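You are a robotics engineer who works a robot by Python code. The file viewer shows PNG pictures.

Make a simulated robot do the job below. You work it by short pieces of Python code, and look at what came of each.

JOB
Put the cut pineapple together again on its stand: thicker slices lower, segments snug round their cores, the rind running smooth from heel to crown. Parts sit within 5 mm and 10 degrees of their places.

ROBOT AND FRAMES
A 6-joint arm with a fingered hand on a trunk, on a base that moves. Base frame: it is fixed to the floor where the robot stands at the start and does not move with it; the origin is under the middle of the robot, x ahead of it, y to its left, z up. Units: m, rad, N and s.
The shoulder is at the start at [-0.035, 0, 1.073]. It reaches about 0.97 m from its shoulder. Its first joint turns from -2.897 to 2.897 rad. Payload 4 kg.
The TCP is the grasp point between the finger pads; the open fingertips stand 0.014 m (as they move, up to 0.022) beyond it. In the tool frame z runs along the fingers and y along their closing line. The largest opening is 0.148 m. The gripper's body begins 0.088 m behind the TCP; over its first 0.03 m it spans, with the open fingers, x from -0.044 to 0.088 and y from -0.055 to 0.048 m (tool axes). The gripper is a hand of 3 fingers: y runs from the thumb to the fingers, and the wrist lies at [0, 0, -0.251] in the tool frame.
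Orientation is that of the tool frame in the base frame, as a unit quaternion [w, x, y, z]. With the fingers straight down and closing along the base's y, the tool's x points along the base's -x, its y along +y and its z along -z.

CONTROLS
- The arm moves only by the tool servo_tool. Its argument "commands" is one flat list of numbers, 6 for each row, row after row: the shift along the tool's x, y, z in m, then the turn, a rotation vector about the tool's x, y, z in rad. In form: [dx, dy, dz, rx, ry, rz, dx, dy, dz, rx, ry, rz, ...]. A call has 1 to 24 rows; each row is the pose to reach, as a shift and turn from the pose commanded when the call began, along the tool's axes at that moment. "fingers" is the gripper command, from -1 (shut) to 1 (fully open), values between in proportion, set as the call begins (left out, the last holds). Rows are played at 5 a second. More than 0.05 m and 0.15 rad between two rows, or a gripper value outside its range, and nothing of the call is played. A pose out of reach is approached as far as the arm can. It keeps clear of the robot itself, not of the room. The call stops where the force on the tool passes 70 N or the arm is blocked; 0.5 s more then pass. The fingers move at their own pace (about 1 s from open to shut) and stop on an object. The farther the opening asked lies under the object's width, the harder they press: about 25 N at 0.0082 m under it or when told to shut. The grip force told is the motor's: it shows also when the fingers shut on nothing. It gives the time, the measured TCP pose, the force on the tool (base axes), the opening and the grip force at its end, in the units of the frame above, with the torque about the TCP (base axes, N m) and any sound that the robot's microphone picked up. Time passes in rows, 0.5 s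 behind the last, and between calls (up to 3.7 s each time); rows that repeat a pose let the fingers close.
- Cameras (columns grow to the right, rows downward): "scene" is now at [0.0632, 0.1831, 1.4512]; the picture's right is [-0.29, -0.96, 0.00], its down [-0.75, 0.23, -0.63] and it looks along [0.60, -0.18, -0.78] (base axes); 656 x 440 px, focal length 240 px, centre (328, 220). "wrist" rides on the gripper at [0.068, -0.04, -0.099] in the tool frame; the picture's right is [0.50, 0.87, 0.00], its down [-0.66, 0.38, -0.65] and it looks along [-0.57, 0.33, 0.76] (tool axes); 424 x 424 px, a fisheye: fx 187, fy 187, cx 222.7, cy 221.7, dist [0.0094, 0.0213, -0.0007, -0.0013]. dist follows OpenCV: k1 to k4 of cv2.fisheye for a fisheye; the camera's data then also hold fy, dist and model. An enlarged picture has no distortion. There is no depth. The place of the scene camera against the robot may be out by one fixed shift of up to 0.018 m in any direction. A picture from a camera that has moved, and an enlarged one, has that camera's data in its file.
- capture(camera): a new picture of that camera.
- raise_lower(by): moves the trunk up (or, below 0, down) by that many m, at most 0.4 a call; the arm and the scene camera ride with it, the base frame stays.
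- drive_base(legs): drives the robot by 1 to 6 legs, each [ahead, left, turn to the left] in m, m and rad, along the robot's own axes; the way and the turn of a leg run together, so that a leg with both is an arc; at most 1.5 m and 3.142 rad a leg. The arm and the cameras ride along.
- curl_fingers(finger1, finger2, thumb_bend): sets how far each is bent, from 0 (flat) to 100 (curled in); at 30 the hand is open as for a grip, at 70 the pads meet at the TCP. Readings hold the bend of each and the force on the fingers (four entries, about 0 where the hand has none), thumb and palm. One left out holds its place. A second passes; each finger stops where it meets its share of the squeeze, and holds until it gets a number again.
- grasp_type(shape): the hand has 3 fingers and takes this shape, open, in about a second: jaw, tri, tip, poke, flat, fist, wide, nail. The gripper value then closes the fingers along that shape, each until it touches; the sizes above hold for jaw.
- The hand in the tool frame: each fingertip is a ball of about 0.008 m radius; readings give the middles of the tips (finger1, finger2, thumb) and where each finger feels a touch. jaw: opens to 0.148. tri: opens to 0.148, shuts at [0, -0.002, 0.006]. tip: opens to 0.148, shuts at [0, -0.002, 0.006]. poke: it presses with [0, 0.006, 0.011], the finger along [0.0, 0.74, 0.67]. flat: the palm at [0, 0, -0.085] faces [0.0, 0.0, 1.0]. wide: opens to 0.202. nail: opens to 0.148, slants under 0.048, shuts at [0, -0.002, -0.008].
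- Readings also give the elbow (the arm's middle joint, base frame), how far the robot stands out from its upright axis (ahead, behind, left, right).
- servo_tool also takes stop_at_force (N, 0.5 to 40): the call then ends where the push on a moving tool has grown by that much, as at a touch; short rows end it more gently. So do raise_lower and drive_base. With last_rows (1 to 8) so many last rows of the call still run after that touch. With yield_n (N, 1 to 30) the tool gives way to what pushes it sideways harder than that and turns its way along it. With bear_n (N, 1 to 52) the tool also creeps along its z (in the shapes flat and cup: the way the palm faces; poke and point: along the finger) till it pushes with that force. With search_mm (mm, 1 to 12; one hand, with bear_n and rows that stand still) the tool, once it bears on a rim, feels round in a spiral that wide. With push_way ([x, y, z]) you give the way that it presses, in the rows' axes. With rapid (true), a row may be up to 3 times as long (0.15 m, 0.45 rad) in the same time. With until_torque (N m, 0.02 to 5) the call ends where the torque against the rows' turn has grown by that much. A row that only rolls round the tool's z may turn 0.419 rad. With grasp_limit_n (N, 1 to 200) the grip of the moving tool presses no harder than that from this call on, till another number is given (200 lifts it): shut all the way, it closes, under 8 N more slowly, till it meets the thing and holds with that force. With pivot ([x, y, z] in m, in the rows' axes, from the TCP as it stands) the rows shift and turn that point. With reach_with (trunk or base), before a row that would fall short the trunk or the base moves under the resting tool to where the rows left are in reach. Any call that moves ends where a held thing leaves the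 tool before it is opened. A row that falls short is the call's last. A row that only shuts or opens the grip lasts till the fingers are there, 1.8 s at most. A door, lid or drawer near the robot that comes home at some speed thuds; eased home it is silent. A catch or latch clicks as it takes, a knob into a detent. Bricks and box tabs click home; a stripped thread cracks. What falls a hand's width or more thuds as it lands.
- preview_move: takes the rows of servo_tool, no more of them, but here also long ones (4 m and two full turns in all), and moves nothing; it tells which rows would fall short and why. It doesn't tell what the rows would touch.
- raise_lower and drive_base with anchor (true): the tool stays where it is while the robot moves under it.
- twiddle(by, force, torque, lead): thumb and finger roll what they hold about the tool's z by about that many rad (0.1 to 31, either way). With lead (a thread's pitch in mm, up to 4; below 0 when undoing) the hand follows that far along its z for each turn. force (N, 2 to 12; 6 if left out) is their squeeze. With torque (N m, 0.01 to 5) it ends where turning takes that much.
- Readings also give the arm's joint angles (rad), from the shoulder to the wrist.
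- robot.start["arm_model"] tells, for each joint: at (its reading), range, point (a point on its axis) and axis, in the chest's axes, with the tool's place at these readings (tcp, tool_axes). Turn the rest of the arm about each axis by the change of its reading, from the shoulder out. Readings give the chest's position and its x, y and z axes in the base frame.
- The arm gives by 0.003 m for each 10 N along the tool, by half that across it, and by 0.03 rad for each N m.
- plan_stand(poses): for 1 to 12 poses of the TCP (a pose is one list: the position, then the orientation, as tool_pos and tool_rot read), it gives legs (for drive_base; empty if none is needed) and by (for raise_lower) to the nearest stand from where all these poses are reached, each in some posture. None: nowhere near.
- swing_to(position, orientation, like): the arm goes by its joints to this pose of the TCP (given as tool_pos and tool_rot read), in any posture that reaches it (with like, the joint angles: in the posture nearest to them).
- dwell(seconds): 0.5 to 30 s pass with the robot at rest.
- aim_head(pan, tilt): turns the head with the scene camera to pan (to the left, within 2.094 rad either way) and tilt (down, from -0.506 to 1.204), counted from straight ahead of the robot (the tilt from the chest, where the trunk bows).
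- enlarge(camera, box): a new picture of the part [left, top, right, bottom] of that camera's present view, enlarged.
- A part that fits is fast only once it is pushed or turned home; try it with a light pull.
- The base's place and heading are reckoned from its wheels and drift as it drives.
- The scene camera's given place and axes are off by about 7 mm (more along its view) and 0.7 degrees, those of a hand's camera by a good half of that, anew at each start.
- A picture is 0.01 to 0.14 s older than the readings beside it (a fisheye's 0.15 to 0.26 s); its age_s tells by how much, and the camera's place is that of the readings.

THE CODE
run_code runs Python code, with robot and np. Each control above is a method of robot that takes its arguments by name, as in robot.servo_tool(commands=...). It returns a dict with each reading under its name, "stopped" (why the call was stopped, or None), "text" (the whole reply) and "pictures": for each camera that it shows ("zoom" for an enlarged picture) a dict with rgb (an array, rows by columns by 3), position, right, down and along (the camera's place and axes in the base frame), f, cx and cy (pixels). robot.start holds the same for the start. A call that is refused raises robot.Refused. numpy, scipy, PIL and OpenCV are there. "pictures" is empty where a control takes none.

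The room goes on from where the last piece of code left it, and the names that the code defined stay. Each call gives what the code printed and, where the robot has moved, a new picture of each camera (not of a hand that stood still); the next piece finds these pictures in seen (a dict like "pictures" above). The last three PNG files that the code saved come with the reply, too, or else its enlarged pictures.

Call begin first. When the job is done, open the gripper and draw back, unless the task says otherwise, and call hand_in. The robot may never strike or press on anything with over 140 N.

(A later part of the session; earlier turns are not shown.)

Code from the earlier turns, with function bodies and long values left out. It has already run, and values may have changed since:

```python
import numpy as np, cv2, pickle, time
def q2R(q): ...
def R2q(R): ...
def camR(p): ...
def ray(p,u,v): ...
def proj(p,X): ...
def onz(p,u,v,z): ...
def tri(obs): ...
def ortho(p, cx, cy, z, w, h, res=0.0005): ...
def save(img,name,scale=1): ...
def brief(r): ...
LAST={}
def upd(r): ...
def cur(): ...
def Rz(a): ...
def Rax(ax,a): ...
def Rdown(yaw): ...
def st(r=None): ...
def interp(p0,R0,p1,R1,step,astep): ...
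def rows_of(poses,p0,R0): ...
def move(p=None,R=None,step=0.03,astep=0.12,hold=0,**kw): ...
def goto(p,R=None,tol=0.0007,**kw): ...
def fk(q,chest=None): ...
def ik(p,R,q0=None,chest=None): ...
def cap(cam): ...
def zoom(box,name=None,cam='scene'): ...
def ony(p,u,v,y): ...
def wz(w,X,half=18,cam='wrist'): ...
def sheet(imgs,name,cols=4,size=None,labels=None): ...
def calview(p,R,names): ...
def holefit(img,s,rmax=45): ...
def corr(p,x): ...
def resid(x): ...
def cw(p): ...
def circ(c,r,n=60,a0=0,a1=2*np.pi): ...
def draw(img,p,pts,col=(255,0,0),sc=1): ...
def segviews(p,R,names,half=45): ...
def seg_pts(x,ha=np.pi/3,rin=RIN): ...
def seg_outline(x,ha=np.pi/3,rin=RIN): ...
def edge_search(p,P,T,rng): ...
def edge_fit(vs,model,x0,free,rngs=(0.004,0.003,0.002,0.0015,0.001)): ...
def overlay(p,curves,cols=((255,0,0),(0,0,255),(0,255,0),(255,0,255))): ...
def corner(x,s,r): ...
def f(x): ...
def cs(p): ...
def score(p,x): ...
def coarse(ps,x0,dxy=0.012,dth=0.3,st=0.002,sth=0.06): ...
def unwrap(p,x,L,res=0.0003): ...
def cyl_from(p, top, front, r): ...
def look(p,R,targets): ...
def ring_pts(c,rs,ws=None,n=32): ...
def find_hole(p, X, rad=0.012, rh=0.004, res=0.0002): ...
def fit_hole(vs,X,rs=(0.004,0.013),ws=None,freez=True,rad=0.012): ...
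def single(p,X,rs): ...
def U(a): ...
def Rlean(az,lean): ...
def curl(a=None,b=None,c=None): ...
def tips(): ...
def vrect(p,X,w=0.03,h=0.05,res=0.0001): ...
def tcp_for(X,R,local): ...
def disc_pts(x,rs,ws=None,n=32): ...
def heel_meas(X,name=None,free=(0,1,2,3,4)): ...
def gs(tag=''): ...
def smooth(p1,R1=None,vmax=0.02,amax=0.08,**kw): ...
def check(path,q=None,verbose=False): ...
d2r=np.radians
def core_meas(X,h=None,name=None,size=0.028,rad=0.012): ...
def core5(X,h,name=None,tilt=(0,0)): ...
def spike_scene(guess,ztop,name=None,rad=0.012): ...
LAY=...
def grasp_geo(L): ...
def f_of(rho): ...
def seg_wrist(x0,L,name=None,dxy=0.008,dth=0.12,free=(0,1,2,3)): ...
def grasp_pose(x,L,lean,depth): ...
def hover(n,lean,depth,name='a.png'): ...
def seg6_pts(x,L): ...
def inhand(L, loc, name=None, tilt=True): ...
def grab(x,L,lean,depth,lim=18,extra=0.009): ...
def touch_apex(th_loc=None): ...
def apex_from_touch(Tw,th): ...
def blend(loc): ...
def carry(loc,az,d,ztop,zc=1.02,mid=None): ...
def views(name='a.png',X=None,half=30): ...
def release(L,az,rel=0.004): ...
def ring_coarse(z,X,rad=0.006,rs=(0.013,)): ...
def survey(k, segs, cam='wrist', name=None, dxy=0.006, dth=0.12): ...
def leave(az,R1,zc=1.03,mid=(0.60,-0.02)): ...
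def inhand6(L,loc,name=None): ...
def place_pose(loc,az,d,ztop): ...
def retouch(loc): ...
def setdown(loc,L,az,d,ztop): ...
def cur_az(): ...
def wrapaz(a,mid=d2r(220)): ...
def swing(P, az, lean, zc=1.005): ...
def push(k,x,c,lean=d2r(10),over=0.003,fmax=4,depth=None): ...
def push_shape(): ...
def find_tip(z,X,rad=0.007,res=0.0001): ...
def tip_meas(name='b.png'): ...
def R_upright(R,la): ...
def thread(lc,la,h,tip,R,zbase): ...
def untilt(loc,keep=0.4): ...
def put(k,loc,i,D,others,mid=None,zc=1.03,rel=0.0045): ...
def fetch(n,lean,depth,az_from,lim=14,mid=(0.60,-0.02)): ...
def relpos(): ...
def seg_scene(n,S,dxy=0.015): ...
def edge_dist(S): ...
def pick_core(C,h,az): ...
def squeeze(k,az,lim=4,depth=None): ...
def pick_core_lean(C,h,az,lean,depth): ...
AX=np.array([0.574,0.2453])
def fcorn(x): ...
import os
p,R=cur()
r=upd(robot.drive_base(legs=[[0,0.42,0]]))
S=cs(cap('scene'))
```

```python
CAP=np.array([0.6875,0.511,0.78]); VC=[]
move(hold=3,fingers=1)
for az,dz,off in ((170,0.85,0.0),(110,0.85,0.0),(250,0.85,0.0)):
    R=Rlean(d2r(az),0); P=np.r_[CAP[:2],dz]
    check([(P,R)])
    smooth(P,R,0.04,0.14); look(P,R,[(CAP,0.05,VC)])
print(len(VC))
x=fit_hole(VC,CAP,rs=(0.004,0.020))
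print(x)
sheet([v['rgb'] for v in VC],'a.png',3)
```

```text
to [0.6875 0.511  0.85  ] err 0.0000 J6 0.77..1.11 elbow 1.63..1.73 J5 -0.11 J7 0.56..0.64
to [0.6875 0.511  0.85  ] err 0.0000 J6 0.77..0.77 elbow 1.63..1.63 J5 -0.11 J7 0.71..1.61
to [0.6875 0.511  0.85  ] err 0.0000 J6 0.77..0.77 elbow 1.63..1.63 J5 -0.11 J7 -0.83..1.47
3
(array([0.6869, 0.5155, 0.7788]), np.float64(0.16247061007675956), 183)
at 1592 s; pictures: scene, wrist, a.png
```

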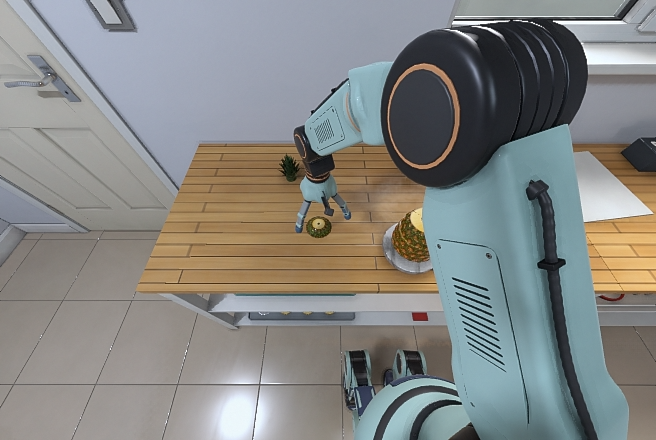

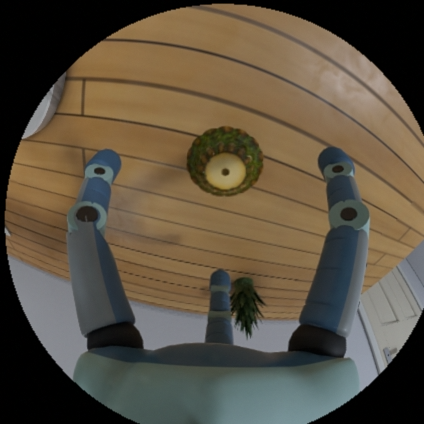

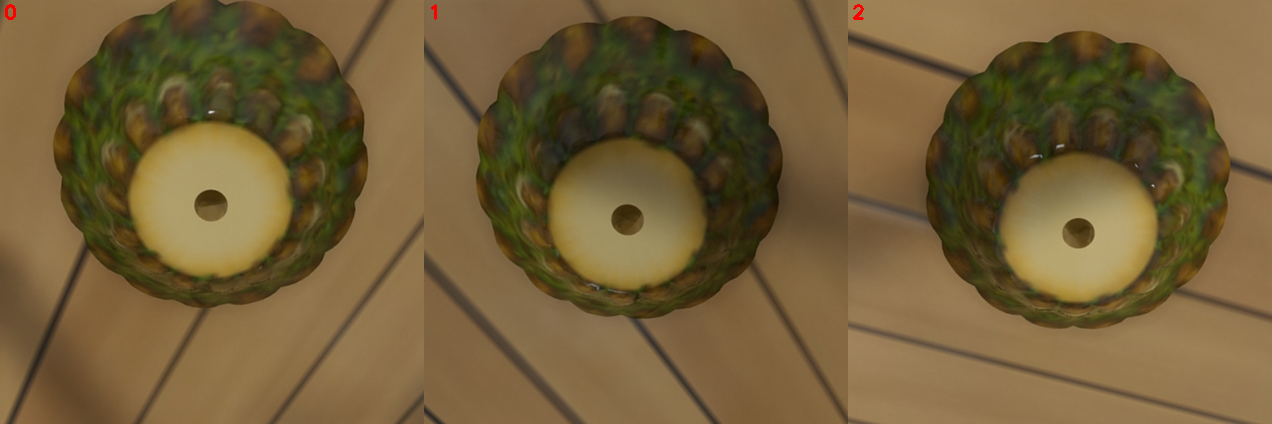

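```python
for rt in (0.018,0.0185,0.019,0.0195,0.02):
    print(rt,fit_hole(VC,np.array([0.6869,0.5155,0.779]),rs=(0.004,rt)))
CAP=np.array([0.6869,0.5155,0.779])
R=Rlean(d2r(200),0)
smooth(np.r_[CAP[:2],0.82],R,0.03,0.14)
move(hold=4,fingers=f_of(0.058),grasp_limit_n=3)
goto(np.r_[CAP[:2],0.783],R,step=0.008)
gs('above')
r=move(np.r_[CAP[:2],0.768],R,step=0.001,stop_at_force=2); gs('counter'); print(tips())
```

```text
0.018 (array([0.6869, 0.5154, 0.779 ]), np.float64(0.19835536087100397), 183)
0.0185 (array([0.6869, 0.5154, 0.779 ]), np.float64(0.20111817270311583), 173)
0.019 (array([0.6869, 0.5155, 0.779 ]), np.float64(0.21771273167608962), 183)
0.0195 (array([0.6868, 0.5156, 0.7789]), np.float64(0.2592431185907407), 178)
0.02 (array([0.6869, 0.5155, 0.7787]), np.float64(0.1810622372039293), 184)
above ff [0.0, 0.1, 0.0, 0.0, 0.1, 0.0] g 0.0 bend [43.0, 43.0, 43.0] tips [[0.0501, 0.0293, 0.0062], [-0.0497, 0.0292, 0.0058], [-0.0003, -0.0578, 0.0058]] touch None F [-0.15, 0.1, 0.01] pos [0.6874, 0.5163, 0.7813]
STOPPED: stopped in row 8: the force on the tool changed by as much as was asked; the commanded pose now lies on the row's line, as far along as the tool got
counter ff [0.2, 0.2, 0.0, 0.0, 0.0, 0.0] g 0.1 bend [43.0, 43.0, 43.0] tips [[0.0501, 0.0293, 0.0062], [-0.0509, 0.0283, 0.0053], [-0.0003, -0.0578, 0.0058]] touch None F [0.06, 0.27, 0.28] pos [0.6873, 0.5155, 0.775]
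[[0.6977 0.5726 0.7687]
 [0.7313 0.4773 0.7696]
 [0.6331 0.4955 0.7694]]
at 1602 s; pictures: scene, wrist
```

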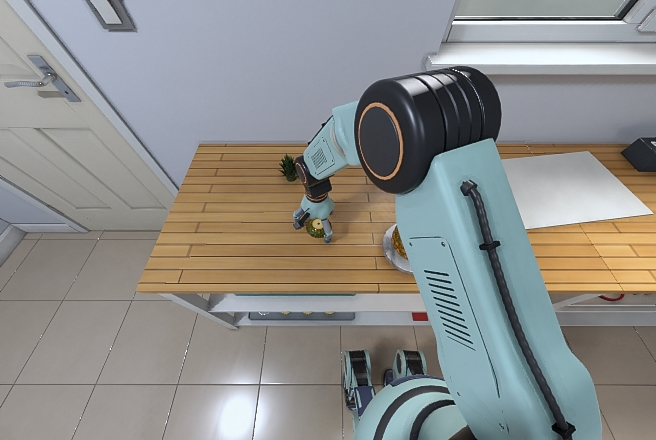

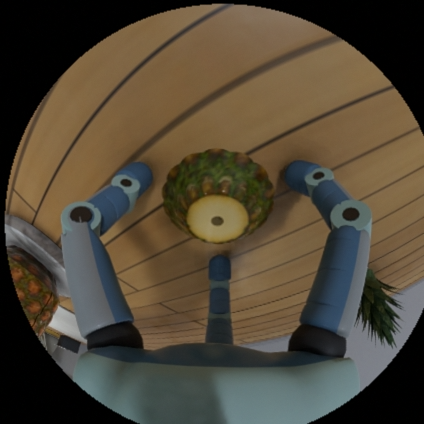

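```python
def rep(tag=''):
    r=upd(robot.dwell(seconds=0.8)); t=np.array(r['fingertips']); T=r.get('touch'); p,R=cur()
    print(tag,'ff',np.array(r['finger forces'])[[0,1,4]],'g',r['gripper_force'],'F',r.get('mean force'),'z %.4f'%p[2],'bend',r['bend'])
    for i in range(3):
        s='   rho %.1f zc %.1f'%(1000*np.linalg.norm(t[i,:2]),1000*((p+R@t[i])[2]-0.7598))
        if T and T[i] is not None:
            k=np.array(T[i]); s+='  touch rho %.1f z %.1f'%(1000*np.linalg.norm(k[:2]),1000*((p+R@k)[2]-0.7598))
        print(s)
    return r
p,R=cur(); move(p+[0,0,0.0007],R)
move(hold=12,fingers=f_of(0.030),grasp_limit_n=3); rep('3N'); rep('3N')
```

```text
3N ff [2.8 1.  2.4] g 3.1 F [0.21, 0.19, 2.51] z 0.7756 bend [53.0, 53.0, 51.0]
   rho 39.6 zc 10.1  touch rho 38.9 z 2.9
   rho 39.1 zc 10.8  touch rho 34.4 z 4.4
   rho 41.7 zc 9.9  touch rho 37.8 z 5.3
3N ff [2.8 1.  2.3] g 3.0 F [-0.25, 0.33, 2.91] z 0.7756 bend [53.0, 53.0, 51.0]
   rho 39.6 zc 10.1  touch rho 38.6 z 2.4
   rho 39.1 zc 10.8  touch rho 34.0 z 4.8
   rho 41.7 zc 9.9  touch rho 37.0 z 5.9
at 1607 s; pictures: scene, wrist
```

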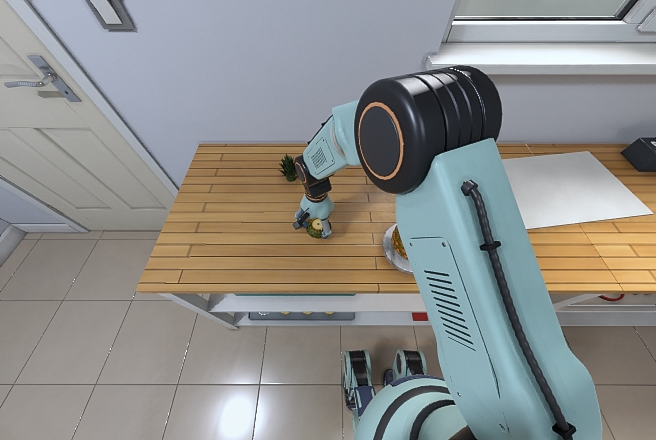

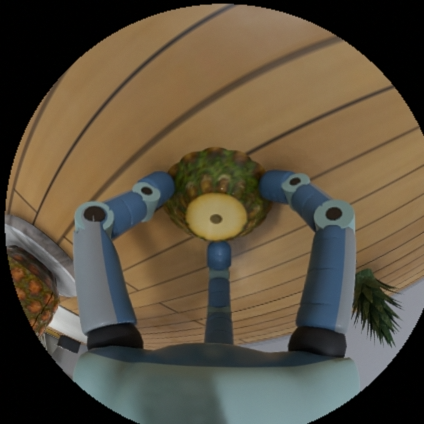

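```python
move(hold=6,fingers=f_of(0.028),grasp_limit_n=6); rep('6N')
p,R=cur()
for k in range(3):
    move(p+[0,0,0.002*(k+1)],R,step=0.001); rep('up%d'%(2*k+2))
```

```text
6N ff [3.9 2.1 3.2] g 4.7 F [-0.51, 0.62, 3.62] z 0.7761 bend [53.0, 54.0, 52.0]
   rho 38.8 zc 10.9  touch rho 37.7 z 3.0
   rho 37.7 zc 11.7  touch rho 36.1 z 4.0
   rho 41.1 zc 10.0  touch rho 36.7 z 6.4
up2 ff [3.3 1.4 2.5] g 4.8 F [0.46, 0.71, 2.54] z 0.7782 bend [54.0, 54.0, 52.0]
   rho 37.7 zc 12.7  touch rho 36.5 z 5.1
   rho 37.6 zc 13.8  touch rho 33.4 z 8.0
   rho 39.6 zc 13.6  touch rho 35.0 z 8.6
up4 ff [3.3 2.2 2.9] g 5.1 F [-0.27, -0.31, 3.28] z 0.7799 bend [56.0, 55.0, 53.0]
   rho 34.6 zc 15.2  touch rho 32.7 z 6.6
   rho 35.5 zc 15.3  touch rho 33.4 z 6.9
   rho 36.7 zc 15.7  touch rho 33.1 z 10.2
up6 ff [3.3 2.5 2.7] g 5.0 F [0.39, 0.24, 3.0] z 0.7830 bend [57.0, 57.0, 55.0]
   rho 32.3 zc 18.0  touch rho 32.0 z 9.5
   rho 32.6 zc 17.1  touch rho 31.0 z 9.0
   rho 35.0 zc 17.2  touch rho 29.8 z 13.9
at 1615 s; pictures: scene, wrist
```

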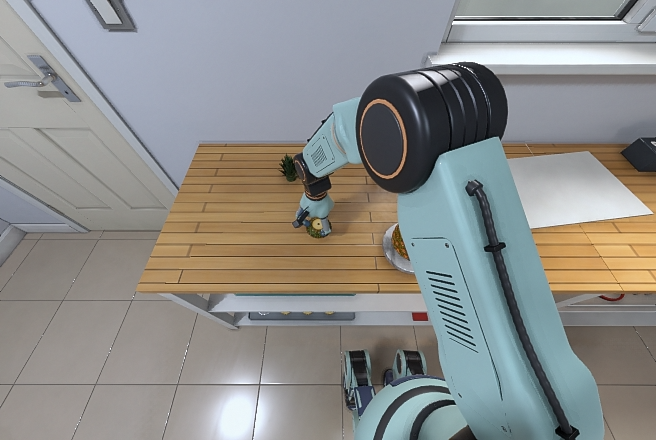

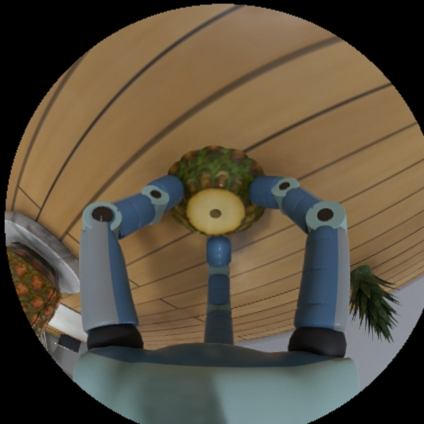

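```python
move(hold=5,fingers=f_of(0.055))
p,R=cur(); move(np.r_[CAP[:2],0.80],R,step=0.01)
r=upd(robot.grasp_type(shape='nail')); print(r['fingertips'],r['bend'])
for f in (0.3,0.1,0.0,-0.2):
    move(hold=4,fingers=f); r=upd(robot.dwell(seconds=0.5)); print(f,r['fingertips'],r['bend'],r.get('gripper_opening',None))
print(r['text'])
```

```text
[[0.0705, 0.0408, 0.0063], [-0.0695, 0.0401, 0.006], [-0.0006, -0.0822, 0.0061]] [30.0, 30.0, 32.0]
0.3 [[0.0479, 0.0283, 0.0053], [-0.0479, 0.0285, 0.0054], [0.0, -0.0565, 0.0057]] [44.0, 44.0, 44.0] None
0.1 [[0.0425, 0.0238, 0.0055], [-0.0411, 0.0243, 0.006], [0.0008, -0.0478, 0.0063]] [48.0, 48.0, 48.0] None
0.0 [[0.0391, 0.0218, 0.0058], [-0.0392, 0.022, 0.0062], [0.0006, -0.0449, 0.006]] [50.0, 50.0, 50.0] None
-0.2 [[0.0338, 0.019, -0.0026], [-0.0334, 0.0186, -0.002], [0.0006, -0.037, -0.0007]] [56.0, 56.0, 46.0] None
time_s: 1627.8
tool_pos: [0.688, 0.515, 0.8021]
tool_rot: [-0.002, 0.574, 0.819, 0.0]
wrist_force: [0.3, 0.3, -0.5]
mean force: [-0.11, -0.18, 0.49]
ft_torque: [0.03, 0.01, 0.01]
width: 0.0585
gripper_force: 0.1
shape: nail
bend: [56.0, 56.0, 46.0]
finger forces: [0.0, 0.0, 0.0, 0.0, 0.0, 0.1]
fingertips: [[0.0338, 0.019, -0.0026], [-0.0334, 0.0186, -0.002], [0.0006, -0.037, -0.0007]]
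joint angles: [-0.45, 0.679, 0.0, 1.62, -0.113, 0.696, 0.052]
elbow: [0.4539, 0.422, 1.2947]
trunk travel left (down, up): [-0.223, 0.093]
robot x, y, heading: [0.2, 0.3373, -0.134]
stands out: [0.534, 0.303, 0.335, 0.26]
chest position: [0.1354, 0.3475, 1.0772]
chest axes: [[0.9771, -0.1288, -0.1694], [0.1307, 0.9914, 0.0], [0.1679, -0.0221, 0.9856]]
head pan, tilt: [-0.002, 0.998]
stops so far: 2
at 1628 s; pictures: scene, wrist
```

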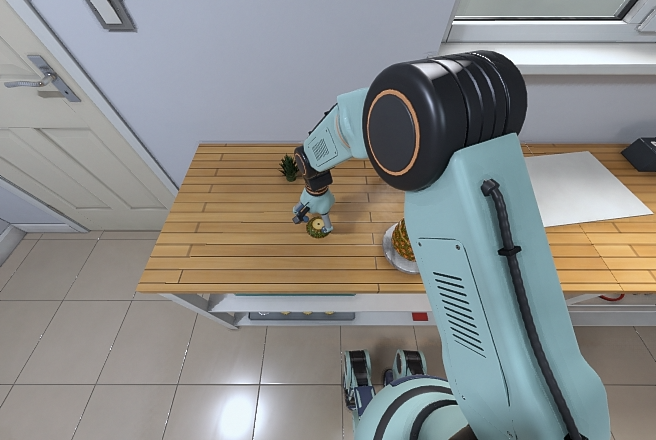

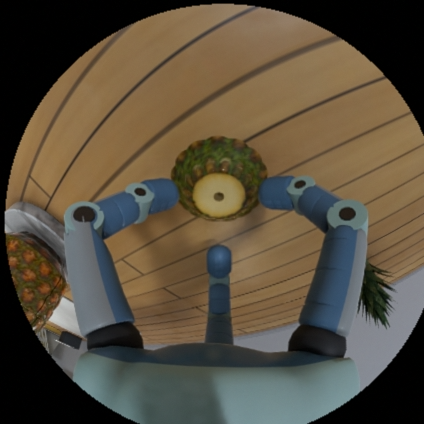

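```python
p,R=cur(); R=Rlean(d2r(262),0); smooth(np.r_[CAP[:2],0.83],R,0.03,0.14)
ims=[]
for f in (0.0,-0.05,-0.1,-0.15,-0.2,-0.25,-0.3,-0.4):
    move(hold=3,fingers=f+0.15); move(hold=5,fingers=f); r=upd(robot.dwell(seconds=1.0)); t=np.array(r['fingertips'])
    print(f,'rho',1000*np.linalg.norm(t[:,:2],axis=1),'z',1000*t[:,2],r['bend'],r['width'])
    if f in (0.0,-0.1,-0.2,-0.4):
        S=cs(cap('scene')); z=cs(wz(S,tips()[2]+[0,0,0.01],14,'scene')); 
        ims.append(overlay(z,[circ(tips()[2],0.0005)]))
sheet(ims,'a.png',2)
```

```text
0.0 rho [45.025  44.9414 45.004 ] z [6.1 6.3 6. ] [50.0, 50.0, 50.0] 0.0737
-0.05 rho [43.71   44.0822 42.6029] z [5.3 4.7 4.7] [51.0, 51.0, 50.0] 0.0704
-0.1 rho [40.218  40.6307 40.7   ] z [3.7 3.2 2.8] [53.0, 53.0, 48.0] 0.0667
-0.15 rho [39.2903 39.1454 38.3005] z [-0.3  1.   1.3] [54.0, 54.0, 47.0] 0.0625
-0.2 rho [36.3235 36.8136 38.8012] z [-1.6 -2.4 -2.8] [56.0, 56.0, 45.0] 0.0585
-0.25 rho [36.1813 36.2802 35.7022] z [-4.2 -3.3 -3.5] [57.0, 57.0, 46.0] 0.0548
-0.3 rho [34.0425 33.5018 34.3036] z [-5.5 -6.  -5.4] [59.0, 59.0, 48.0] 0.0519
-0.4 rho [30.3402 29.8965 30.508 ] z [-7.5 -7.7 -7.7] [62.0, 62.0, 51.0] 0.0429
at 1663 s; pictures: scene, wrist, a.png
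```

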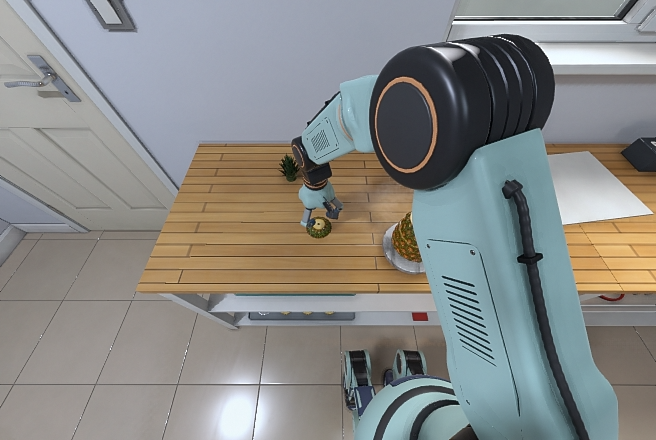

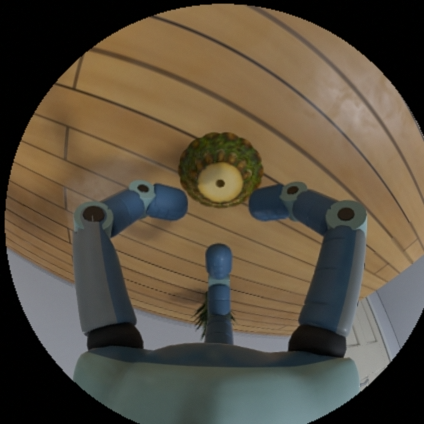

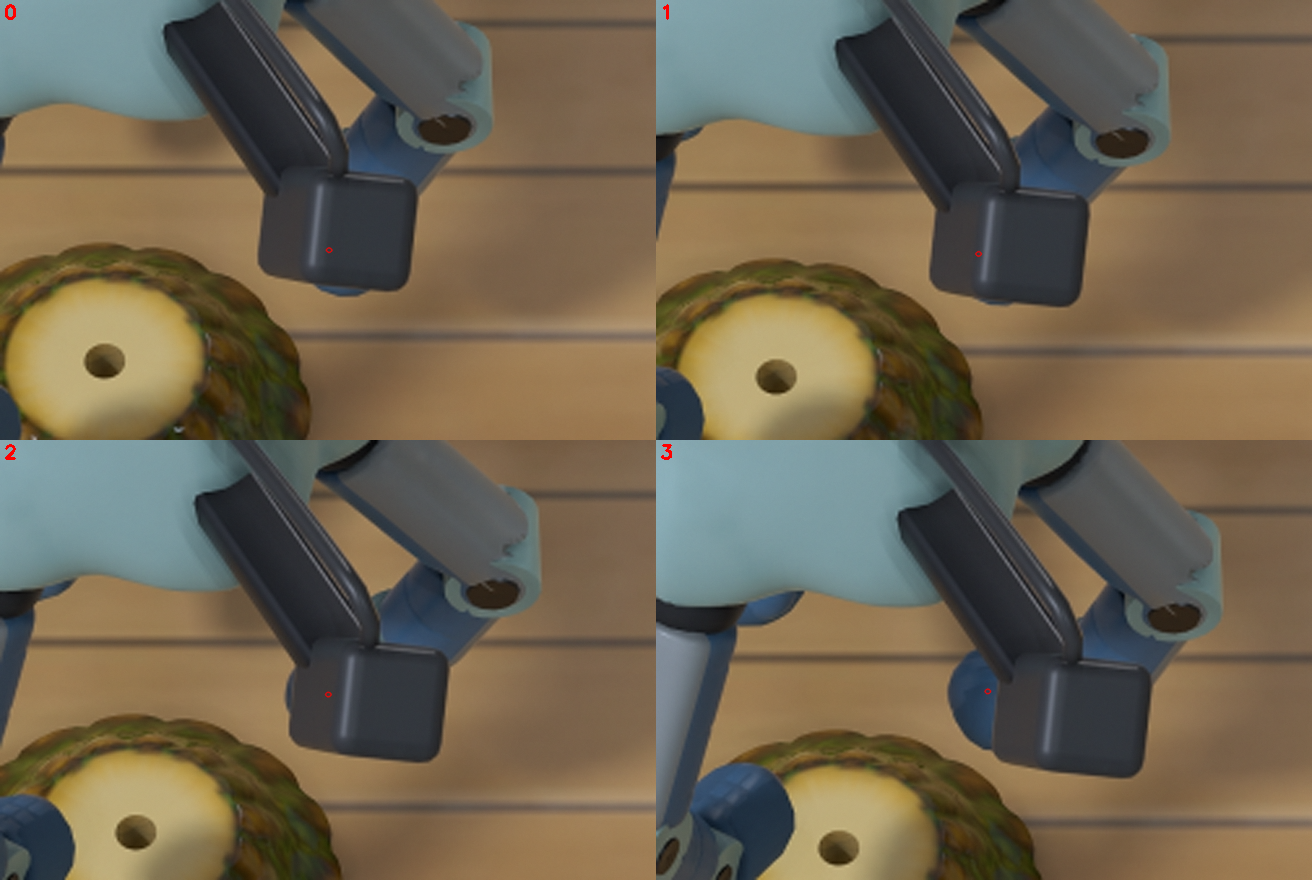

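```python
move(hold=4,fingers=0.2,grasp_limit_n=5)
R=Rlean(d2r(200),0); smooth(np.r_[CAP[:2],0.80],R,0.03,0.14)
robot.dwell(seconds=0.5); w=cw(cap('wrist')); z=cw(wz(w,CAP,70)); x=fit_hole([z],CAP,rs=(0.004,0.020),freez=False); print(x); CAP=x[0]
goto(np.r_[CAP[:2],0.781],R,step=0.008)
r=move(np.r_[CAP[:2],0.768],R,step=0.001,stop_at_force=2); rep('counter')
r=move(hold=10,bear_n=3); rep('bear')
r=move(hold=20,bear_n=3,fingers=-1,grasp_limit_n=5); print(r['stopped']); rep('closed')
```

```text
(array([0.6861, 0.5155, 0.779 ]), np.float64(0.16057207479352673), 64)
STOPPED: stopped in row 9: the force on the tool changed by as much as was asked; the commanded pose now lies on the row's line, as far along as the tool got
counter ff [0.1 0.1 0.1] g 0.0 F [-0.05, -0.2, 0.2] z 0.7768 bend [46.0, 46.0, 46.0]
   rho 52.2 zc 10.5
   rho 52.5 zc 12.5
   rho 52.2 zc 11.3
bear ff [1.3 1.9 0.1] g 0.1 F [-0.55, -0.05, 3.34] z 0.7765 bend [46.0, 46.0, 46.0]
   rho 52.2 zc 10.2  touch rho 54.5 z 1.7
   rho 52.4 zc 11.0  touch rho 53.7 z 1.4
   rho 52.2 zc 11.0
None
closed ff [1.5 2.9 3.8] g 4.8 F [-0.31, -0.3, 3.05] z 0.7757 bend [59.0, 60.0, 49.0]
   rho 32.7 zc 21.5  touch rho 29.5 z 11.6
   rho 32.4 zc 21.6  touch rho 28.2 z 12.8
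   rho 35.1 zc 19.4  touch rho 32.5 z 10.5
at 1683 s; pictures: scene, wrist, 1977_zoom.png
```

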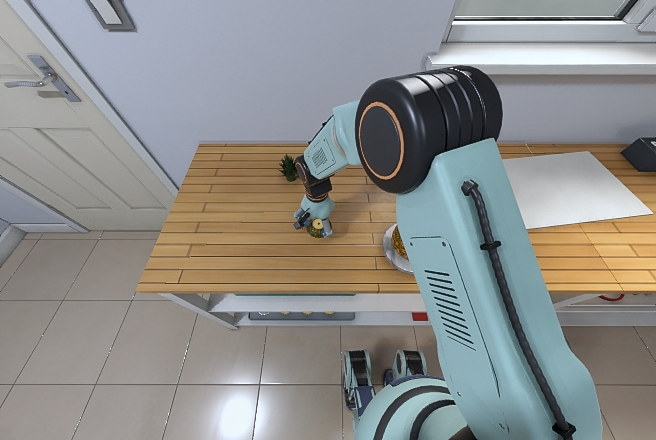

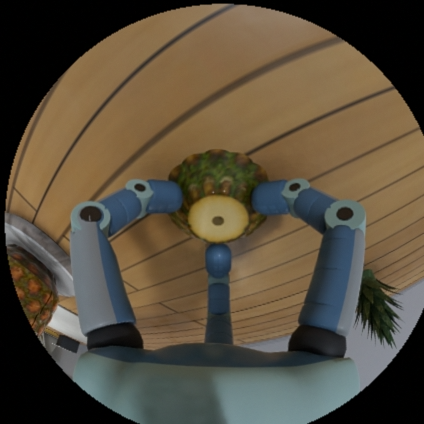

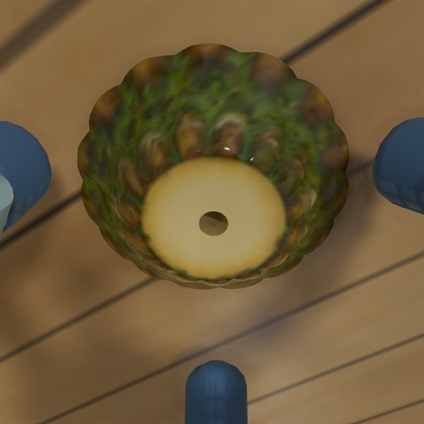

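```python
move(hold=5,fingers=0.3); p,R=cur(); move(p+[0,0,0.03],R,step=0.01)
r=upd(robot.grasp_type(shape='jaw'))
am=robot.start['arm_model']; print(am)
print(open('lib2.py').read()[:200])
import re
src=''.join(open(f).read() for f in ('lib.py','lib2.py','lib3.py','lib4.py','lib5.py'))
for n in ('ik','fk','move','goto','wz','cur','fit_hole','edge_fit','ortho','interp'):
    m=re.findall(r'(?ms)^def %s\(.*?(?=^\S)'%n,src+'\nX'); print(m[-1] if m else 'none '+n)
```

```text
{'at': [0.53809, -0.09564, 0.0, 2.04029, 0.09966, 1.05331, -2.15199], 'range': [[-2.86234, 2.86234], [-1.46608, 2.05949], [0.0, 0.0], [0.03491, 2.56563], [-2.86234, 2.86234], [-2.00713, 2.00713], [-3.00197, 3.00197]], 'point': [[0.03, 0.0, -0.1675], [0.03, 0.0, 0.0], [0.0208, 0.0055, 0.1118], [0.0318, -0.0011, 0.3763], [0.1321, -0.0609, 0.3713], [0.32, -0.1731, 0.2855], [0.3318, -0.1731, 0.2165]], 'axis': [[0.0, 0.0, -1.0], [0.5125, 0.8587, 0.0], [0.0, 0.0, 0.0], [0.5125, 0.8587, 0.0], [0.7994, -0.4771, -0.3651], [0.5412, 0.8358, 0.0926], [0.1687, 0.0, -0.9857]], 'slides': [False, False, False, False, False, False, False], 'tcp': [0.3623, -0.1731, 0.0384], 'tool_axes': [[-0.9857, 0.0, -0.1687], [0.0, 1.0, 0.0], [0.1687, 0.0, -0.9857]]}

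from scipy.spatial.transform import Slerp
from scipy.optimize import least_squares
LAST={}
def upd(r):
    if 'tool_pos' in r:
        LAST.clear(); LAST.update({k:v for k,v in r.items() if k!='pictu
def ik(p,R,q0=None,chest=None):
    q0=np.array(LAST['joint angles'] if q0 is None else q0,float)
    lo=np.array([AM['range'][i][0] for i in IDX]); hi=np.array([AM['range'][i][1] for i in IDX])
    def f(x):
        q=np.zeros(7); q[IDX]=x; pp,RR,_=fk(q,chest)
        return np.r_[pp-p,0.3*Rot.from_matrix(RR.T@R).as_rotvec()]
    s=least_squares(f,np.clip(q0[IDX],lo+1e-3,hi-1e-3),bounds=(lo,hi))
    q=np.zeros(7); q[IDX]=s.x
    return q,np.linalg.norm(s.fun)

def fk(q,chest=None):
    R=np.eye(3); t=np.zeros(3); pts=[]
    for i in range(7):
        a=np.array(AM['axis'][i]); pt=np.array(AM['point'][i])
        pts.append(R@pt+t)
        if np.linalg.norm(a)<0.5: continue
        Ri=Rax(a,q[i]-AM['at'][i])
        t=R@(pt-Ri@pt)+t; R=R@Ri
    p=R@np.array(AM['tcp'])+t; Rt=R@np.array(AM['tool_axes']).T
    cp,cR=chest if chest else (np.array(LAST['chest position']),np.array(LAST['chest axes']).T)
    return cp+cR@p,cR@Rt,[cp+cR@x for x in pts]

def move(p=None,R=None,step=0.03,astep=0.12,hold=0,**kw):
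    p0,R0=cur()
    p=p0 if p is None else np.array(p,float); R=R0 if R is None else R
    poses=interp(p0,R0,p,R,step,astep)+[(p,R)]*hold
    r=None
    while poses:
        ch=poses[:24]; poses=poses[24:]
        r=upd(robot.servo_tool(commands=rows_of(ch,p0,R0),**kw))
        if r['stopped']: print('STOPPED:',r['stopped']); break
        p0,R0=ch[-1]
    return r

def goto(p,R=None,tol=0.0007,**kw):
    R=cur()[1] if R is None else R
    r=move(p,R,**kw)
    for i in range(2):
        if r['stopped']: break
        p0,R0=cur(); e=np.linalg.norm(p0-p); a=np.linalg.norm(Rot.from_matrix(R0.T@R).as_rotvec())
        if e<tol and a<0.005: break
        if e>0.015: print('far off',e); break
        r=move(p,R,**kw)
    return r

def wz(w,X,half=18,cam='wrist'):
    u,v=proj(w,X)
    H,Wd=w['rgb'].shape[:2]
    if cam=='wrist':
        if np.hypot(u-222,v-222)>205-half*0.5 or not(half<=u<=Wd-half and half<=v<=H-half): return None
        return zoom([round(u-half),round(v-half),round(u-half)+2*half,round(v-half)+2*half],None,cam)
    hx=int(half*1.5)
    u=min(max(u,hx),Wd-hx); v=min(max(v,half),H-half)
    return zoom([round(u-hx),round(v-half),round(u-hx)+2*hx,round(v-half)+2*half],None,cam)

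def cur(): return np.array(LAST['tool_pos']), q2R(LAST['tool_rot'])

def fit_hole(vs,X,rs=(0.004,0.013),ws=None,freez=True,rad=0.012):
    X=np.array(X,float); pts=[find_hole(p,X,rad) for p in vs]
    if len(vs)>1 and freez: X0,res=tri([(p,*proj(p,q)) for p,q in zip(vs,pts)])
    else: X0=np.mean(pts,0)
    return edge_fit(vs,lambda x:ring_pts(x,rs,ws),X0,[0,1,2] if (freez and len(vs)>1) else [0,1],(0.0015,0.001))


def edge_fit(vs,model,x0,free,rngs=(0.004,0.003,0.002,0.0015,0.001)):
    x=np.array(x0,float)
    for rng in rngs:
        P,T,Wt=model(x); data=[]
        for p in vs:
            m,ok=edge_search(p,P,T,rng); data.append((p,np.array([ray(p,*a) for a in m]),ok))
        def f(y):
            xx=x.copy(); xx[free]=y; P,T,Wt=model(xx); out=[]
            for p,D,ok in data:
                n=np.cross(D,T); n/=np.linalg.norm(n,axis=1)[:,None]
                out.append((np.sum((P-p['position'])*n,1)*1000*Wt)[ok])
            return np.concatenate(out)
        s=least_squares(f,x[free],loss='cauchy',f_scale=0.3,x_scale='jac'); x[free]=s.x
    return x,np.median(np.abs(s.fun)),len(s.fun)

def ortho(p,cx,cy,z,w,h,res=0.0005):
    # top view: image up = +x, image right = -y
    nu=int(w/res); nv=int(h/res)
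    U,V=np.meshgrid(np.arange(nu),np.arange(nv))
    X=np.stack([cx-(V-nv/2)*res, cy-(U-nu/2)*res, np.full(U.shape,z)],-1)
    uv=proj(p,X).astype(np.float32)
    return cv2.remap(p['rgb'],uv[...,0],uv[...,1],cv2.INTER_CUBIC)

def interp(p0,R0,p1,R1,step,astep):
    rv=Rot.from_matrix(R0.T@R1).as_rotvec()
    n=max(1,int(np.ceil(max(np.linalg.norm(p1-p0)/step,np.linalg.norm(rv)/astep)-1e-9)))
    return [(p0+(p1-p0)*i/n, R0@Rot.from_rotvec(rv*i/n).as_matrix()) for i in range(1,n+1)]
at 1688 s; pictures: scene, wrist
```

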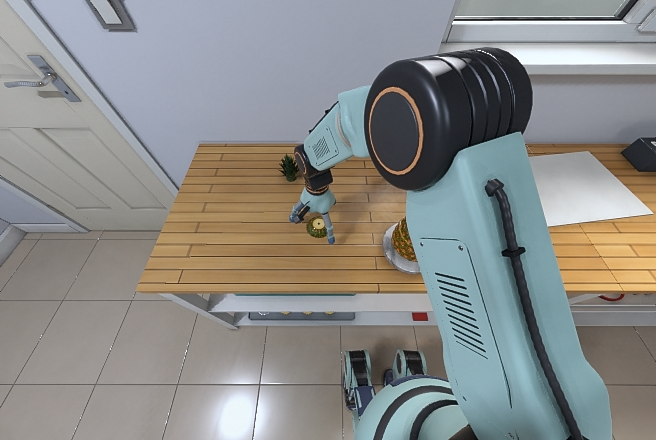

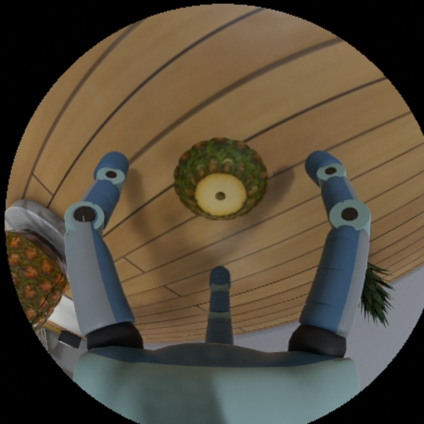

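```python
HD=-0.142; NU=U(HD); NV=U(HD+np.pi/2)
def chest_at(back,left,dz=0,turn=0):
    cp=np.array(LAST['chest position']); cR=np.array(LAST['chest axes']).T; b=LAST['robot x, y, heading']
    B=np.array([b[0],b[1],0]); return (B+Rz(turn)@(cp-B)-back*U(b[2])+left*U(b[2]+np.pi/2)+[0,0,dz],Rz(turn)@cR)
def allik(p,R,chest,n=24):
    sols=[]; rng=np.random.default_rng(0)
    for k in range(n):
        q0=np.array([rng.uniform(-1.5,1.5),0.5,0,1.6,rng.uniform(-2.8,2.8),rng.uniform(-1.8,1.8),rng.uniform(-2.9,2.9)])
        q,e=ik(np.array(p),R,q0,chest)
        if e<1e-4 and not any(np.abs(q-s).max()<0.02 for s in sols): sols.append(q)
    return sols
np.set_printoptions(precision=3,suppress=True)
E=np.array([0.49,0.545,0.775])
for back,left in ((0.15,-0.2),(0.2,-0.15),(0.3,-0.1),(0.35,0),(0.35,0.2),(0.3,0.45),(0.2,0.55)):
    ch=chest_at(back,left); print('back',back,'left',left)
    print('  vert',allik(E,Rlean(d2r(200),0),ch,8))
    print('  hor ',allik(E-0.02*NU,Rlean(HD,-np.pi/2),ch,12))
    for h in (-8,-30):
        print('  spike',h,allik(np.r_[AX,0.96]-0.02*U(d2r(h)),Rlean(d2r(h),-np.pi/2),ch,12))
```

```text
back 0.15 left -0.2
  vert [array([-0.778,  0.929,  0.   ,  1.242, -0.158,  0.855,  0.395])]
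  hor  [array([-1.104,  1.307,  0.   ,  1.572, -2.052,  1.622, -0.234]), array([-1.104,  1.307,  0.   ,  1.572,  1.089, -1.622,  2.908])]
  spike -8 [array([-0.467,  0.651,  0.   ,  2.328, -2.674,  1.595, -0.073])]
  spike -30 [array([-0.66 ,  0.714,  0.   ,  2.096, -2.105,  1.561, -0.222]), array([-0.661,  0.714,  0.   ,  2.096,  1.037, -1.561,  2.92 ])]
back 0.2 left -0.15
  vert [array([-0.667,  0.927,  0.   ,  1.219, -0.138,  0.867,  0.269])]
  hor  [array([-0.965,  1.269,  0.   ,  1.657, -2.185,  1.618, -0.176]), array([-0.966,  1.269,  0.   ,  1.657,  0.957, -1.618,  2.965])]
  spike -8 [array([-0.289,  0.652,  0.   ,  2.245, -2.848,  1.506, -0.07 ])]
  spike -30 [array([-0.5  ,  0.71 ,  0.   ,  2.053, -2.255,  1.488, -0.228]), array([-0.5  ,  0.71 ,  0.   ,  2.053,  0.886, -1.488,  2.913])]
back 0.3 left -0.1
  vert [array([-0.52 ,  1.089,  0.   ,  0.838, -0.096,  1.069,  0.08 ])]
  hor  [array([-0.747,  1.252,  0.   ,  1.588, -2.396,  1.52 , -0.204]), array([-0.747,  1.252,  0.   ,  1.588,  0.746, -1.52 ,  2.938])]
  spike -8 []
  spike -30 [array([-0.318,  0.776,  0.   ,  1.801, -2.404,  1.301, -0.308]), array([-0.319,  0.776,  0.   ,  1.801,  0.738, -1.301,  2.834])]
back 0.35 left 0
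  vert [array([-0.358,  1.087,  0.   ,  0.815, -0.067,  1.081, -0.095])]
  hor  [array([-0.526,  1.211,  0.   ,  1.681, -2.613,  1.525, -0.125])]
  spike -8 []
  spike -30 [array([-0.11 ,  0.806,  0.   ,  1.696, -2.593,  1.17 , -0.255]), array([-0.11 ,  0.806,  0.   ,  1.696,  0.549, -1.17 ,  2.887])]
back 0.35 left 0.2
  vert [array([-0.064,  0.93 ,  0.   ,  1.133, -0.014,  0.909, -0.409])]
  hor  []
  spike -8 [array([ 0.445,  0.871,  0.   ,  1.565, -0.485, -1.103, -2.828]), array([0.445, 0.871, 0.   , 1.564, 2.656, 1.103, 0.314])]
  spike -30 []
back 0.3 left 0.45
  vert [array([ 0.338,  0.895,  0.   ,  1.23 ,  0.074,  0.857, -0.862])]
  hor  [array([0.508, 1.189, 0.   , 1.884, 2.649, 1.68 , 0.035])]
  spike -8 [array([ 0.821,  1.164,  0.   ,  0.957, -0.962, -1.059, -2.351]), array([0.821, 1.164, 0.   , 0.956, 2.18 , 1.059, 0.791])]
  spike -30 [array([ 0.685,  1.   ,  0.   ,  1.299, -0.358, -0.923, -2.808]), array([0.685, 1.   , 0.   , 1.299, 2.783, 0.923, 0.334])]
back 0.2 left 0.55
  vert [array([ 0.557,  0.802,  0.   ,  1.473,  0.135,  0.726, -1.132])]
  hor  [array([0.845, 1.228, 0.   , 1.899, 2.309, 1.731, 0.013])]
  spike -8 [array([ 1.024,  1.273,  0.   ,  0.777, -1.135, -1.178, -2.185]), array([1.024, 1.273, 0.   , 0.777, 2.006, 1.178, 0.957])]
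  spike -30 [array([ 0.911,  1.036,  0.   ,  1.28 , -0.607, -1.017, -2.637]), array([0.912, 1.036, 0.   , 1.28 , 2.534, 1.017, 0.505])]
at 1688 s; pictures: none, as the robot has not moved
```

```python
S0=cs(cap('scene')); cam_rel=None
def segdist(a,b,c,d):
    t=np.linspace(0,1,30)[:,None]; A=a+(b-a)*t; C=c+(d-c)*t
    return np.linalg.norm(A[:,None]-C[None],axis=2).min()
def vis(q,ch,X):
    cp=np.array(LAST['chest position']); cR=np.array(LAST['chest axes']).T
    cam=ch[0]+ch[1]@cR.T@(S0['position']-cp); p,R,pts=fk(q,ch)
    return min(segdist(cam,X,pts[1],pts[3])-0.08,segdist(cam,X,pts[3],pts[3])-0.10,segdist(cam,X,pts[3],pts[4])-0.08,segdist(cam,X,pts[4],pts[5])-0.06,segdist(cam,X,pts[5],p-0.09*R[:,2])-0.05)
qh=np.array([-0.965,1.269,0,1.657,-2.185,1.618,-0.176])
for back,left in ((0.1,-0.25),(0.15,-0.2),(0.15,-0.25),(0.2,-0.15),(0.2,-0.22),(0.1,-0.4),(0.1,-0.55),(0.0,-0.5)):
    ch=chest_at(back,left); s='back %.2f left %.2f'%(back,left)
    q,e=ik(E,Rlean(d2r(200),0),np.array(LAST['joint angles']),ch); s+=' | vert e %.3f vis %.2f'%(e,vis(q,ch,E))
    q,e=ik(E-0.02*NU,Rlean(HD,-np.pi/2),qh,ch); s+=' | hor e %.3f vis %.2f'%(e,vis(q,ch,E))
    for h in (-8,-30,-50,-70):
        X=np.r_[AX,0.97]; q,e=ik(X-0.02*U(d2r(h)),Rlean(d2r(h),-np.pi/2),qh,ch); s+=' | %d e %.3f vis %.2f J6 %.2f'%(h,e,vis(q,ch,X),q[5])
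    print(s)
ims=[]
for pan in (2.05,-2.05):
    upd(robot.aim_head(pan=pan,tilt=0.7)); ims.append(cap('scene')['rgb'])
upd(robot.aim_head(pan=0,tilt=1.0))
sheet(ims,'a.png',2)
```

```text
back 0.10 left -0.25 | vert e 0.000 vis -0.04 | hor e 0.000 vis 0.01 | -8 e 0.000 vis -0.05 J6 1.64 | -30 e 0.000 vis -0.09 J6 1.61 | -50 e 0.000 vis -0.08 J6 1.70 | -70 e 0.000 vis -0.05 J6 1.88
back 0.15 left -0.20 | vert e 0.000 vis -0.02 | hor e 0.000 vis -0.02 | -8 e 0.000 vis -0.03 J6 1.58 | -30 e 0.000 vis -0.08 J6 1.55 | -50 e 0.000 vis -0.09 J6 1.63 | -70 e 0.000 vis -0.06 J6 1.80
back 0.15 left -0.25 | vert e 0.000 vis -0.03 | hor e 0.000 vis 0.00 | -8 e 0.000 vis -0.04 J6 1.54 | -30 e 0.000 vis -0.08 J6 1.55 | -50 e 0.000 vis -0.07 J6 1.65 | -70 e 0.000 vis -0.04 J6 1.86
back 0.20 left -0.15 | vert e 0.000 vis -0.01 | hor e 0.000 vis -0.04 | -8 e 0.000 vis -0.01 J6 1.49 | -30 e 0.000 vis -0.07 J6 1.48 | -50 e 0.000 vis -0.09 J6 1.55 | -70 e 0.000 vis -0.06 J6 1.72
back 0.20 left -0.22 | vert e 0.000 vis -0.03 | hor e 0.000 vis -0.01 | -8 e 0.000 vis -0.03 J6 1.45 | -30 e 0.000 vis -0.07 J6 1.48 | -50 e 0.000 vis -0.08 J6 1.59 | -70 e 0.000 vis -0.03 J6 1.79
back 0.10 left -0.40 | vert e 0.025 vis -0.05 | hor e 0.000 vis 0.05 | -8 e 0.000 vis -0.08 J6 1.52 | -30 e 0.000 vis -0.05 J6 1.61 | -50 e 0.000 vis -0.02 J6 1.80 | -70 e 0.018 vis 0.03 J6 2.01
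back 0.10 left -0.55 | vert e 0.126 vis -0.05 | hor e 0.104 vis 0.05 | -8 e 0.000 vis -0.03 J6 1.42 | -30 e 0.000 vis 0.03 J6 1.63 | -50 e 0.033 vis 0.05 J6 1.82 | -70 e 0.102 vis 0.03 J6 2.00
back 0.00 left -0.50 | vert e 0.059 vis -0.05 | hor e 0.060 vis 0.05 | -8 e 0.000 vis -0.05 J6 1.58 | -30 e 0.000 vis -0.01 J6 1.74 | -50 e 0.000 vis 0.03 J6 1.97 | -70 e 0.072 vis 0.02 J6 2.01
at 1696 s; pictures: scene, wrist, a.png
```

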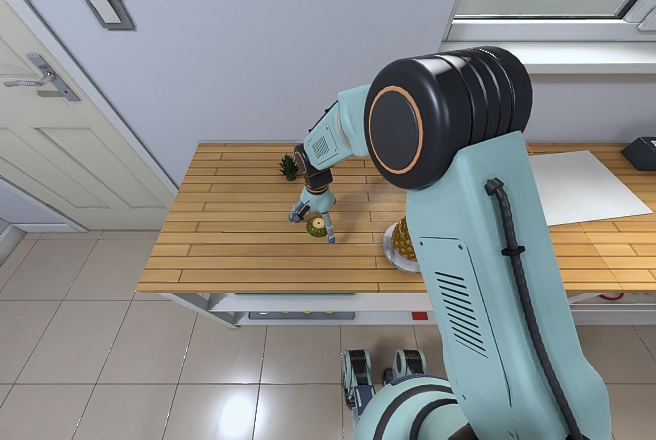

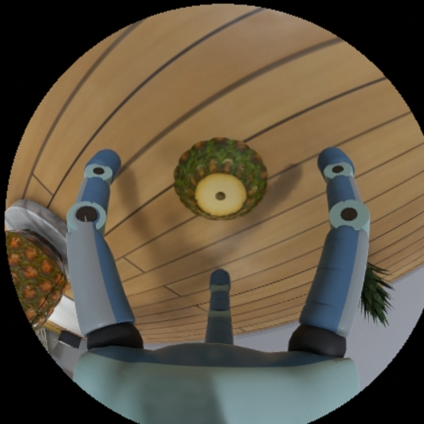

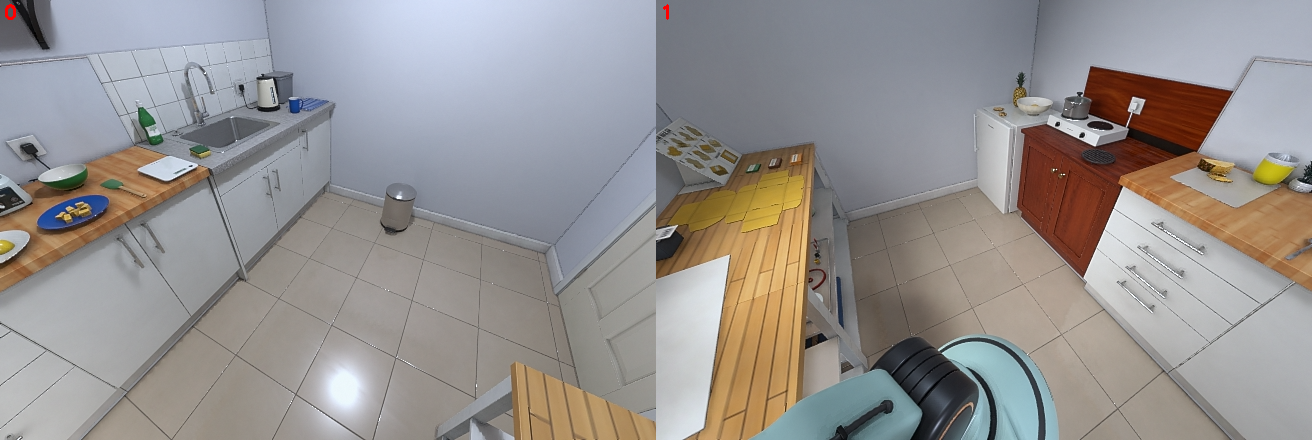

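```python
qm=np.array([0.845,1.228,0,1.899,2.309,1.731,0.013])
for back,left in ((0.15,0.45),(0.2,0.4),(0.2,0.45),(0.25,0.45),(0.2,0.5),(0.15,0.5),(0.15,0.55),(0.2,0.2),(0.15,0.25),(0.15,0.15),(0.1,0.25),(0.1,0.3)):
    ch=chest_at(back,left); s='back %.2f left %.2f'%(back,left)
    q,e=ik(E,Rlean(d2r(200),0),np.array(LAST['joint angles']),ch); s+=' | vert e %.3f vis %.2f'%(e,vis(q,ch,E))
    q,e=ik(E-0.02*NU,Rlean(HD,-np.pi/2),qm,ch); s+=' | hor e %.3f vis %.2f J5 %.2f J6 %.2f'%(e,vis(q,ch,E),q[4],q[5])
    for h in (-25,-8,10):
        X=np.r_[AX,0.97]; q,e=ik(X-0.02*U(d2r(h)),Rlean(d2r(h),-np.pi/2),qm,ch); s+=' | %d e %.3f vis %.2f J5 %.2f J6 %.2f'%(h,e,vis(q,ch,X),q[4],q[5])
    print(s)
upd(robot.aim_head(pan=2.05,tilt=0.7)); Sb=cap('scene'); upd(robot.aim_head(pan=0,tilt=1.0))
for uv in ((240,280),(120,395),(195,325)): print(onz(Sb,*uv,0.0))
```

```text
back 0.15 left 0.45 | vert e 0.000 vis 0.01 | hor e 0.000 vis 0.05 J5 2.35 J6 1.96 | -25 e 0.000 vis 0.03 J5 2.52 J6 1.26 | -8 e 0.000 vis 0.05 J5 2.12 J6 1.35 | 10 e 0.000 vis 0.06 J5 1.82 J6 1.50
back 0.20 left 0.40 | vert e 0.000 vis 0.01 | hor e 0.000 vis 0.05 J5 2.59 J6 1.97 | -25 e 0.000 vis 0.03 J5 2.65 J6 1.22 | -8 e 0.000 vis 0.04 J5 2.23 J6 1.30 | 10 e 0.000 vis 0.05 J5 1.89 J6 1.44
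back 0.20 left 0.45 | vert e 0.000 vis 0.01 | hor e 0.000 vis 0.05 J5 2.48 J6 1.88 | -25 e 0.000 vis 0.03 J5 2.57 J6 1.16 | -8 e 0.000 vis 0.04 J5 2.16 J6 1.26 | 10 e 0.000 vis 0.06 J5 1.84 J6 1.42
back 0.25 left 0.45 | vert e 0.000 vis 0.01 | hor e 0.000 vis 0.04 J5 2.58 J6 1.79 | -25 e 0.000 vis 0.02 J5 2.61 J6 1.06 | -8 e 0.000 vis 0.04 J5 2.18 J6 1.17 | 10 e 0.000 vis 0.05 J5 1.83 J6 1.33
back 0.20 left 0.50 | vert e 0.000 vis 0.01 | hor e 0.000 vis 0.05 J5 2.38 J6 1.80 | -25 e 0.000 vis 0.03 J5 2.48 J6 1.10 | -8 e 0.000 vis 0.04 J5 2.09 J6 1.23 | 10 e 0.004 vis 0.06 J5 1.77 J6 1.37
back 0.15 left 0.50 | vert e 0.000 vis 0.01 | hor e 0.000 vis 0.05 J5 2.26 J6 1.87 | -25 e 0.000 vis 0.03 J5 2.44 J6 1.20 | -8 e 0.000 vis 0.05 J5 2.07 J6 1.32 | 10 e 0.000 vis 0.06 J5 1.79 J6 1.49
back 0.15 left 0.55 | vert e 0.000 vis 0.01 | hor e 0.000 vis 0.05 J5 2.20 J6 1.79 | -25 e 0.000 vis 0.03 J5 2.37 J6 1.14 | -8 e 0.000 vis 0.05 J5 2.00 J6 1.28 | 10 e 0.020 vis 0.06 J5 1.76 J6 1.42
back 0.20 left 0.20 | vert e 0.000 vis 0.00 | hor e 0.062 vis 0.05 J5 2.86 J6 2.01 | -25 e 0.029 vis 0.03 J5 2.86 J6 1.39 | -8 e 0.000 vis 0.04 J5 2.56 J6 1.42 | 10 e 0.000 vis 0.05 J5 2.12 J6 1.46
back 0.15 left 0.25 | vert e 0.000 vis -0.00 | hor e 0.061 vis 0.02 J5 2.86 J6 2.01 | -25 e 0.001 vis 0.03 J5 2.86 J6 1.47 | -8 e 0.000 vis 0.04 J5 2.40 J6 1.48 | 10 e 0.000 vis 0.05 J5 2.00 J6 1.52
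back 0.15 left 0.15 | vert e 0.000 vis -0.01 | hor e 0.097 vis 0.04 J5 2.86 J6 2.01 | -25 e 0.039 vis 0.04 J5 2.86 J6 1.55 | -8 e 0.000 vis 0.04 J5 2.60 J6 1.55 | 10 e 0.000 vis 0.05 J5 2.14 J6 1.54
back 0.10 left 0.25 | vert e 0.000 vis -0.01 | hor e 0.088 vis 0.02 J5 2.72 J6 2.01 | -25 e 0.000 vis 0.03 J5 2.79 J6 1.58 | -8 e 0.000 vis 0.04 J5 2.32 J6 1.56 | 10 e 0.000 vis 0.05 J5 1.93 J6 1.59
back 0.10 left 0.30 | vert e 0.000 vis -0.00 | hor e 0.067 vis 0.05 J5 2.34 J6 2.01 | -25 e 0.000 vis 0.03 J5 2.69 J6 1.52 | -8 e 0.000 vis 0.04 J5 2.25 J6 1.53 | 10 e 0.000 vis 0.06 J5 1.88 J6 1.59
[-0.801  1.423  0.   ]
[-0.952  0.624  0.   ]
[-0.862  1.044  0.   ]
at 1701 s; pictures: scene, wrist
```

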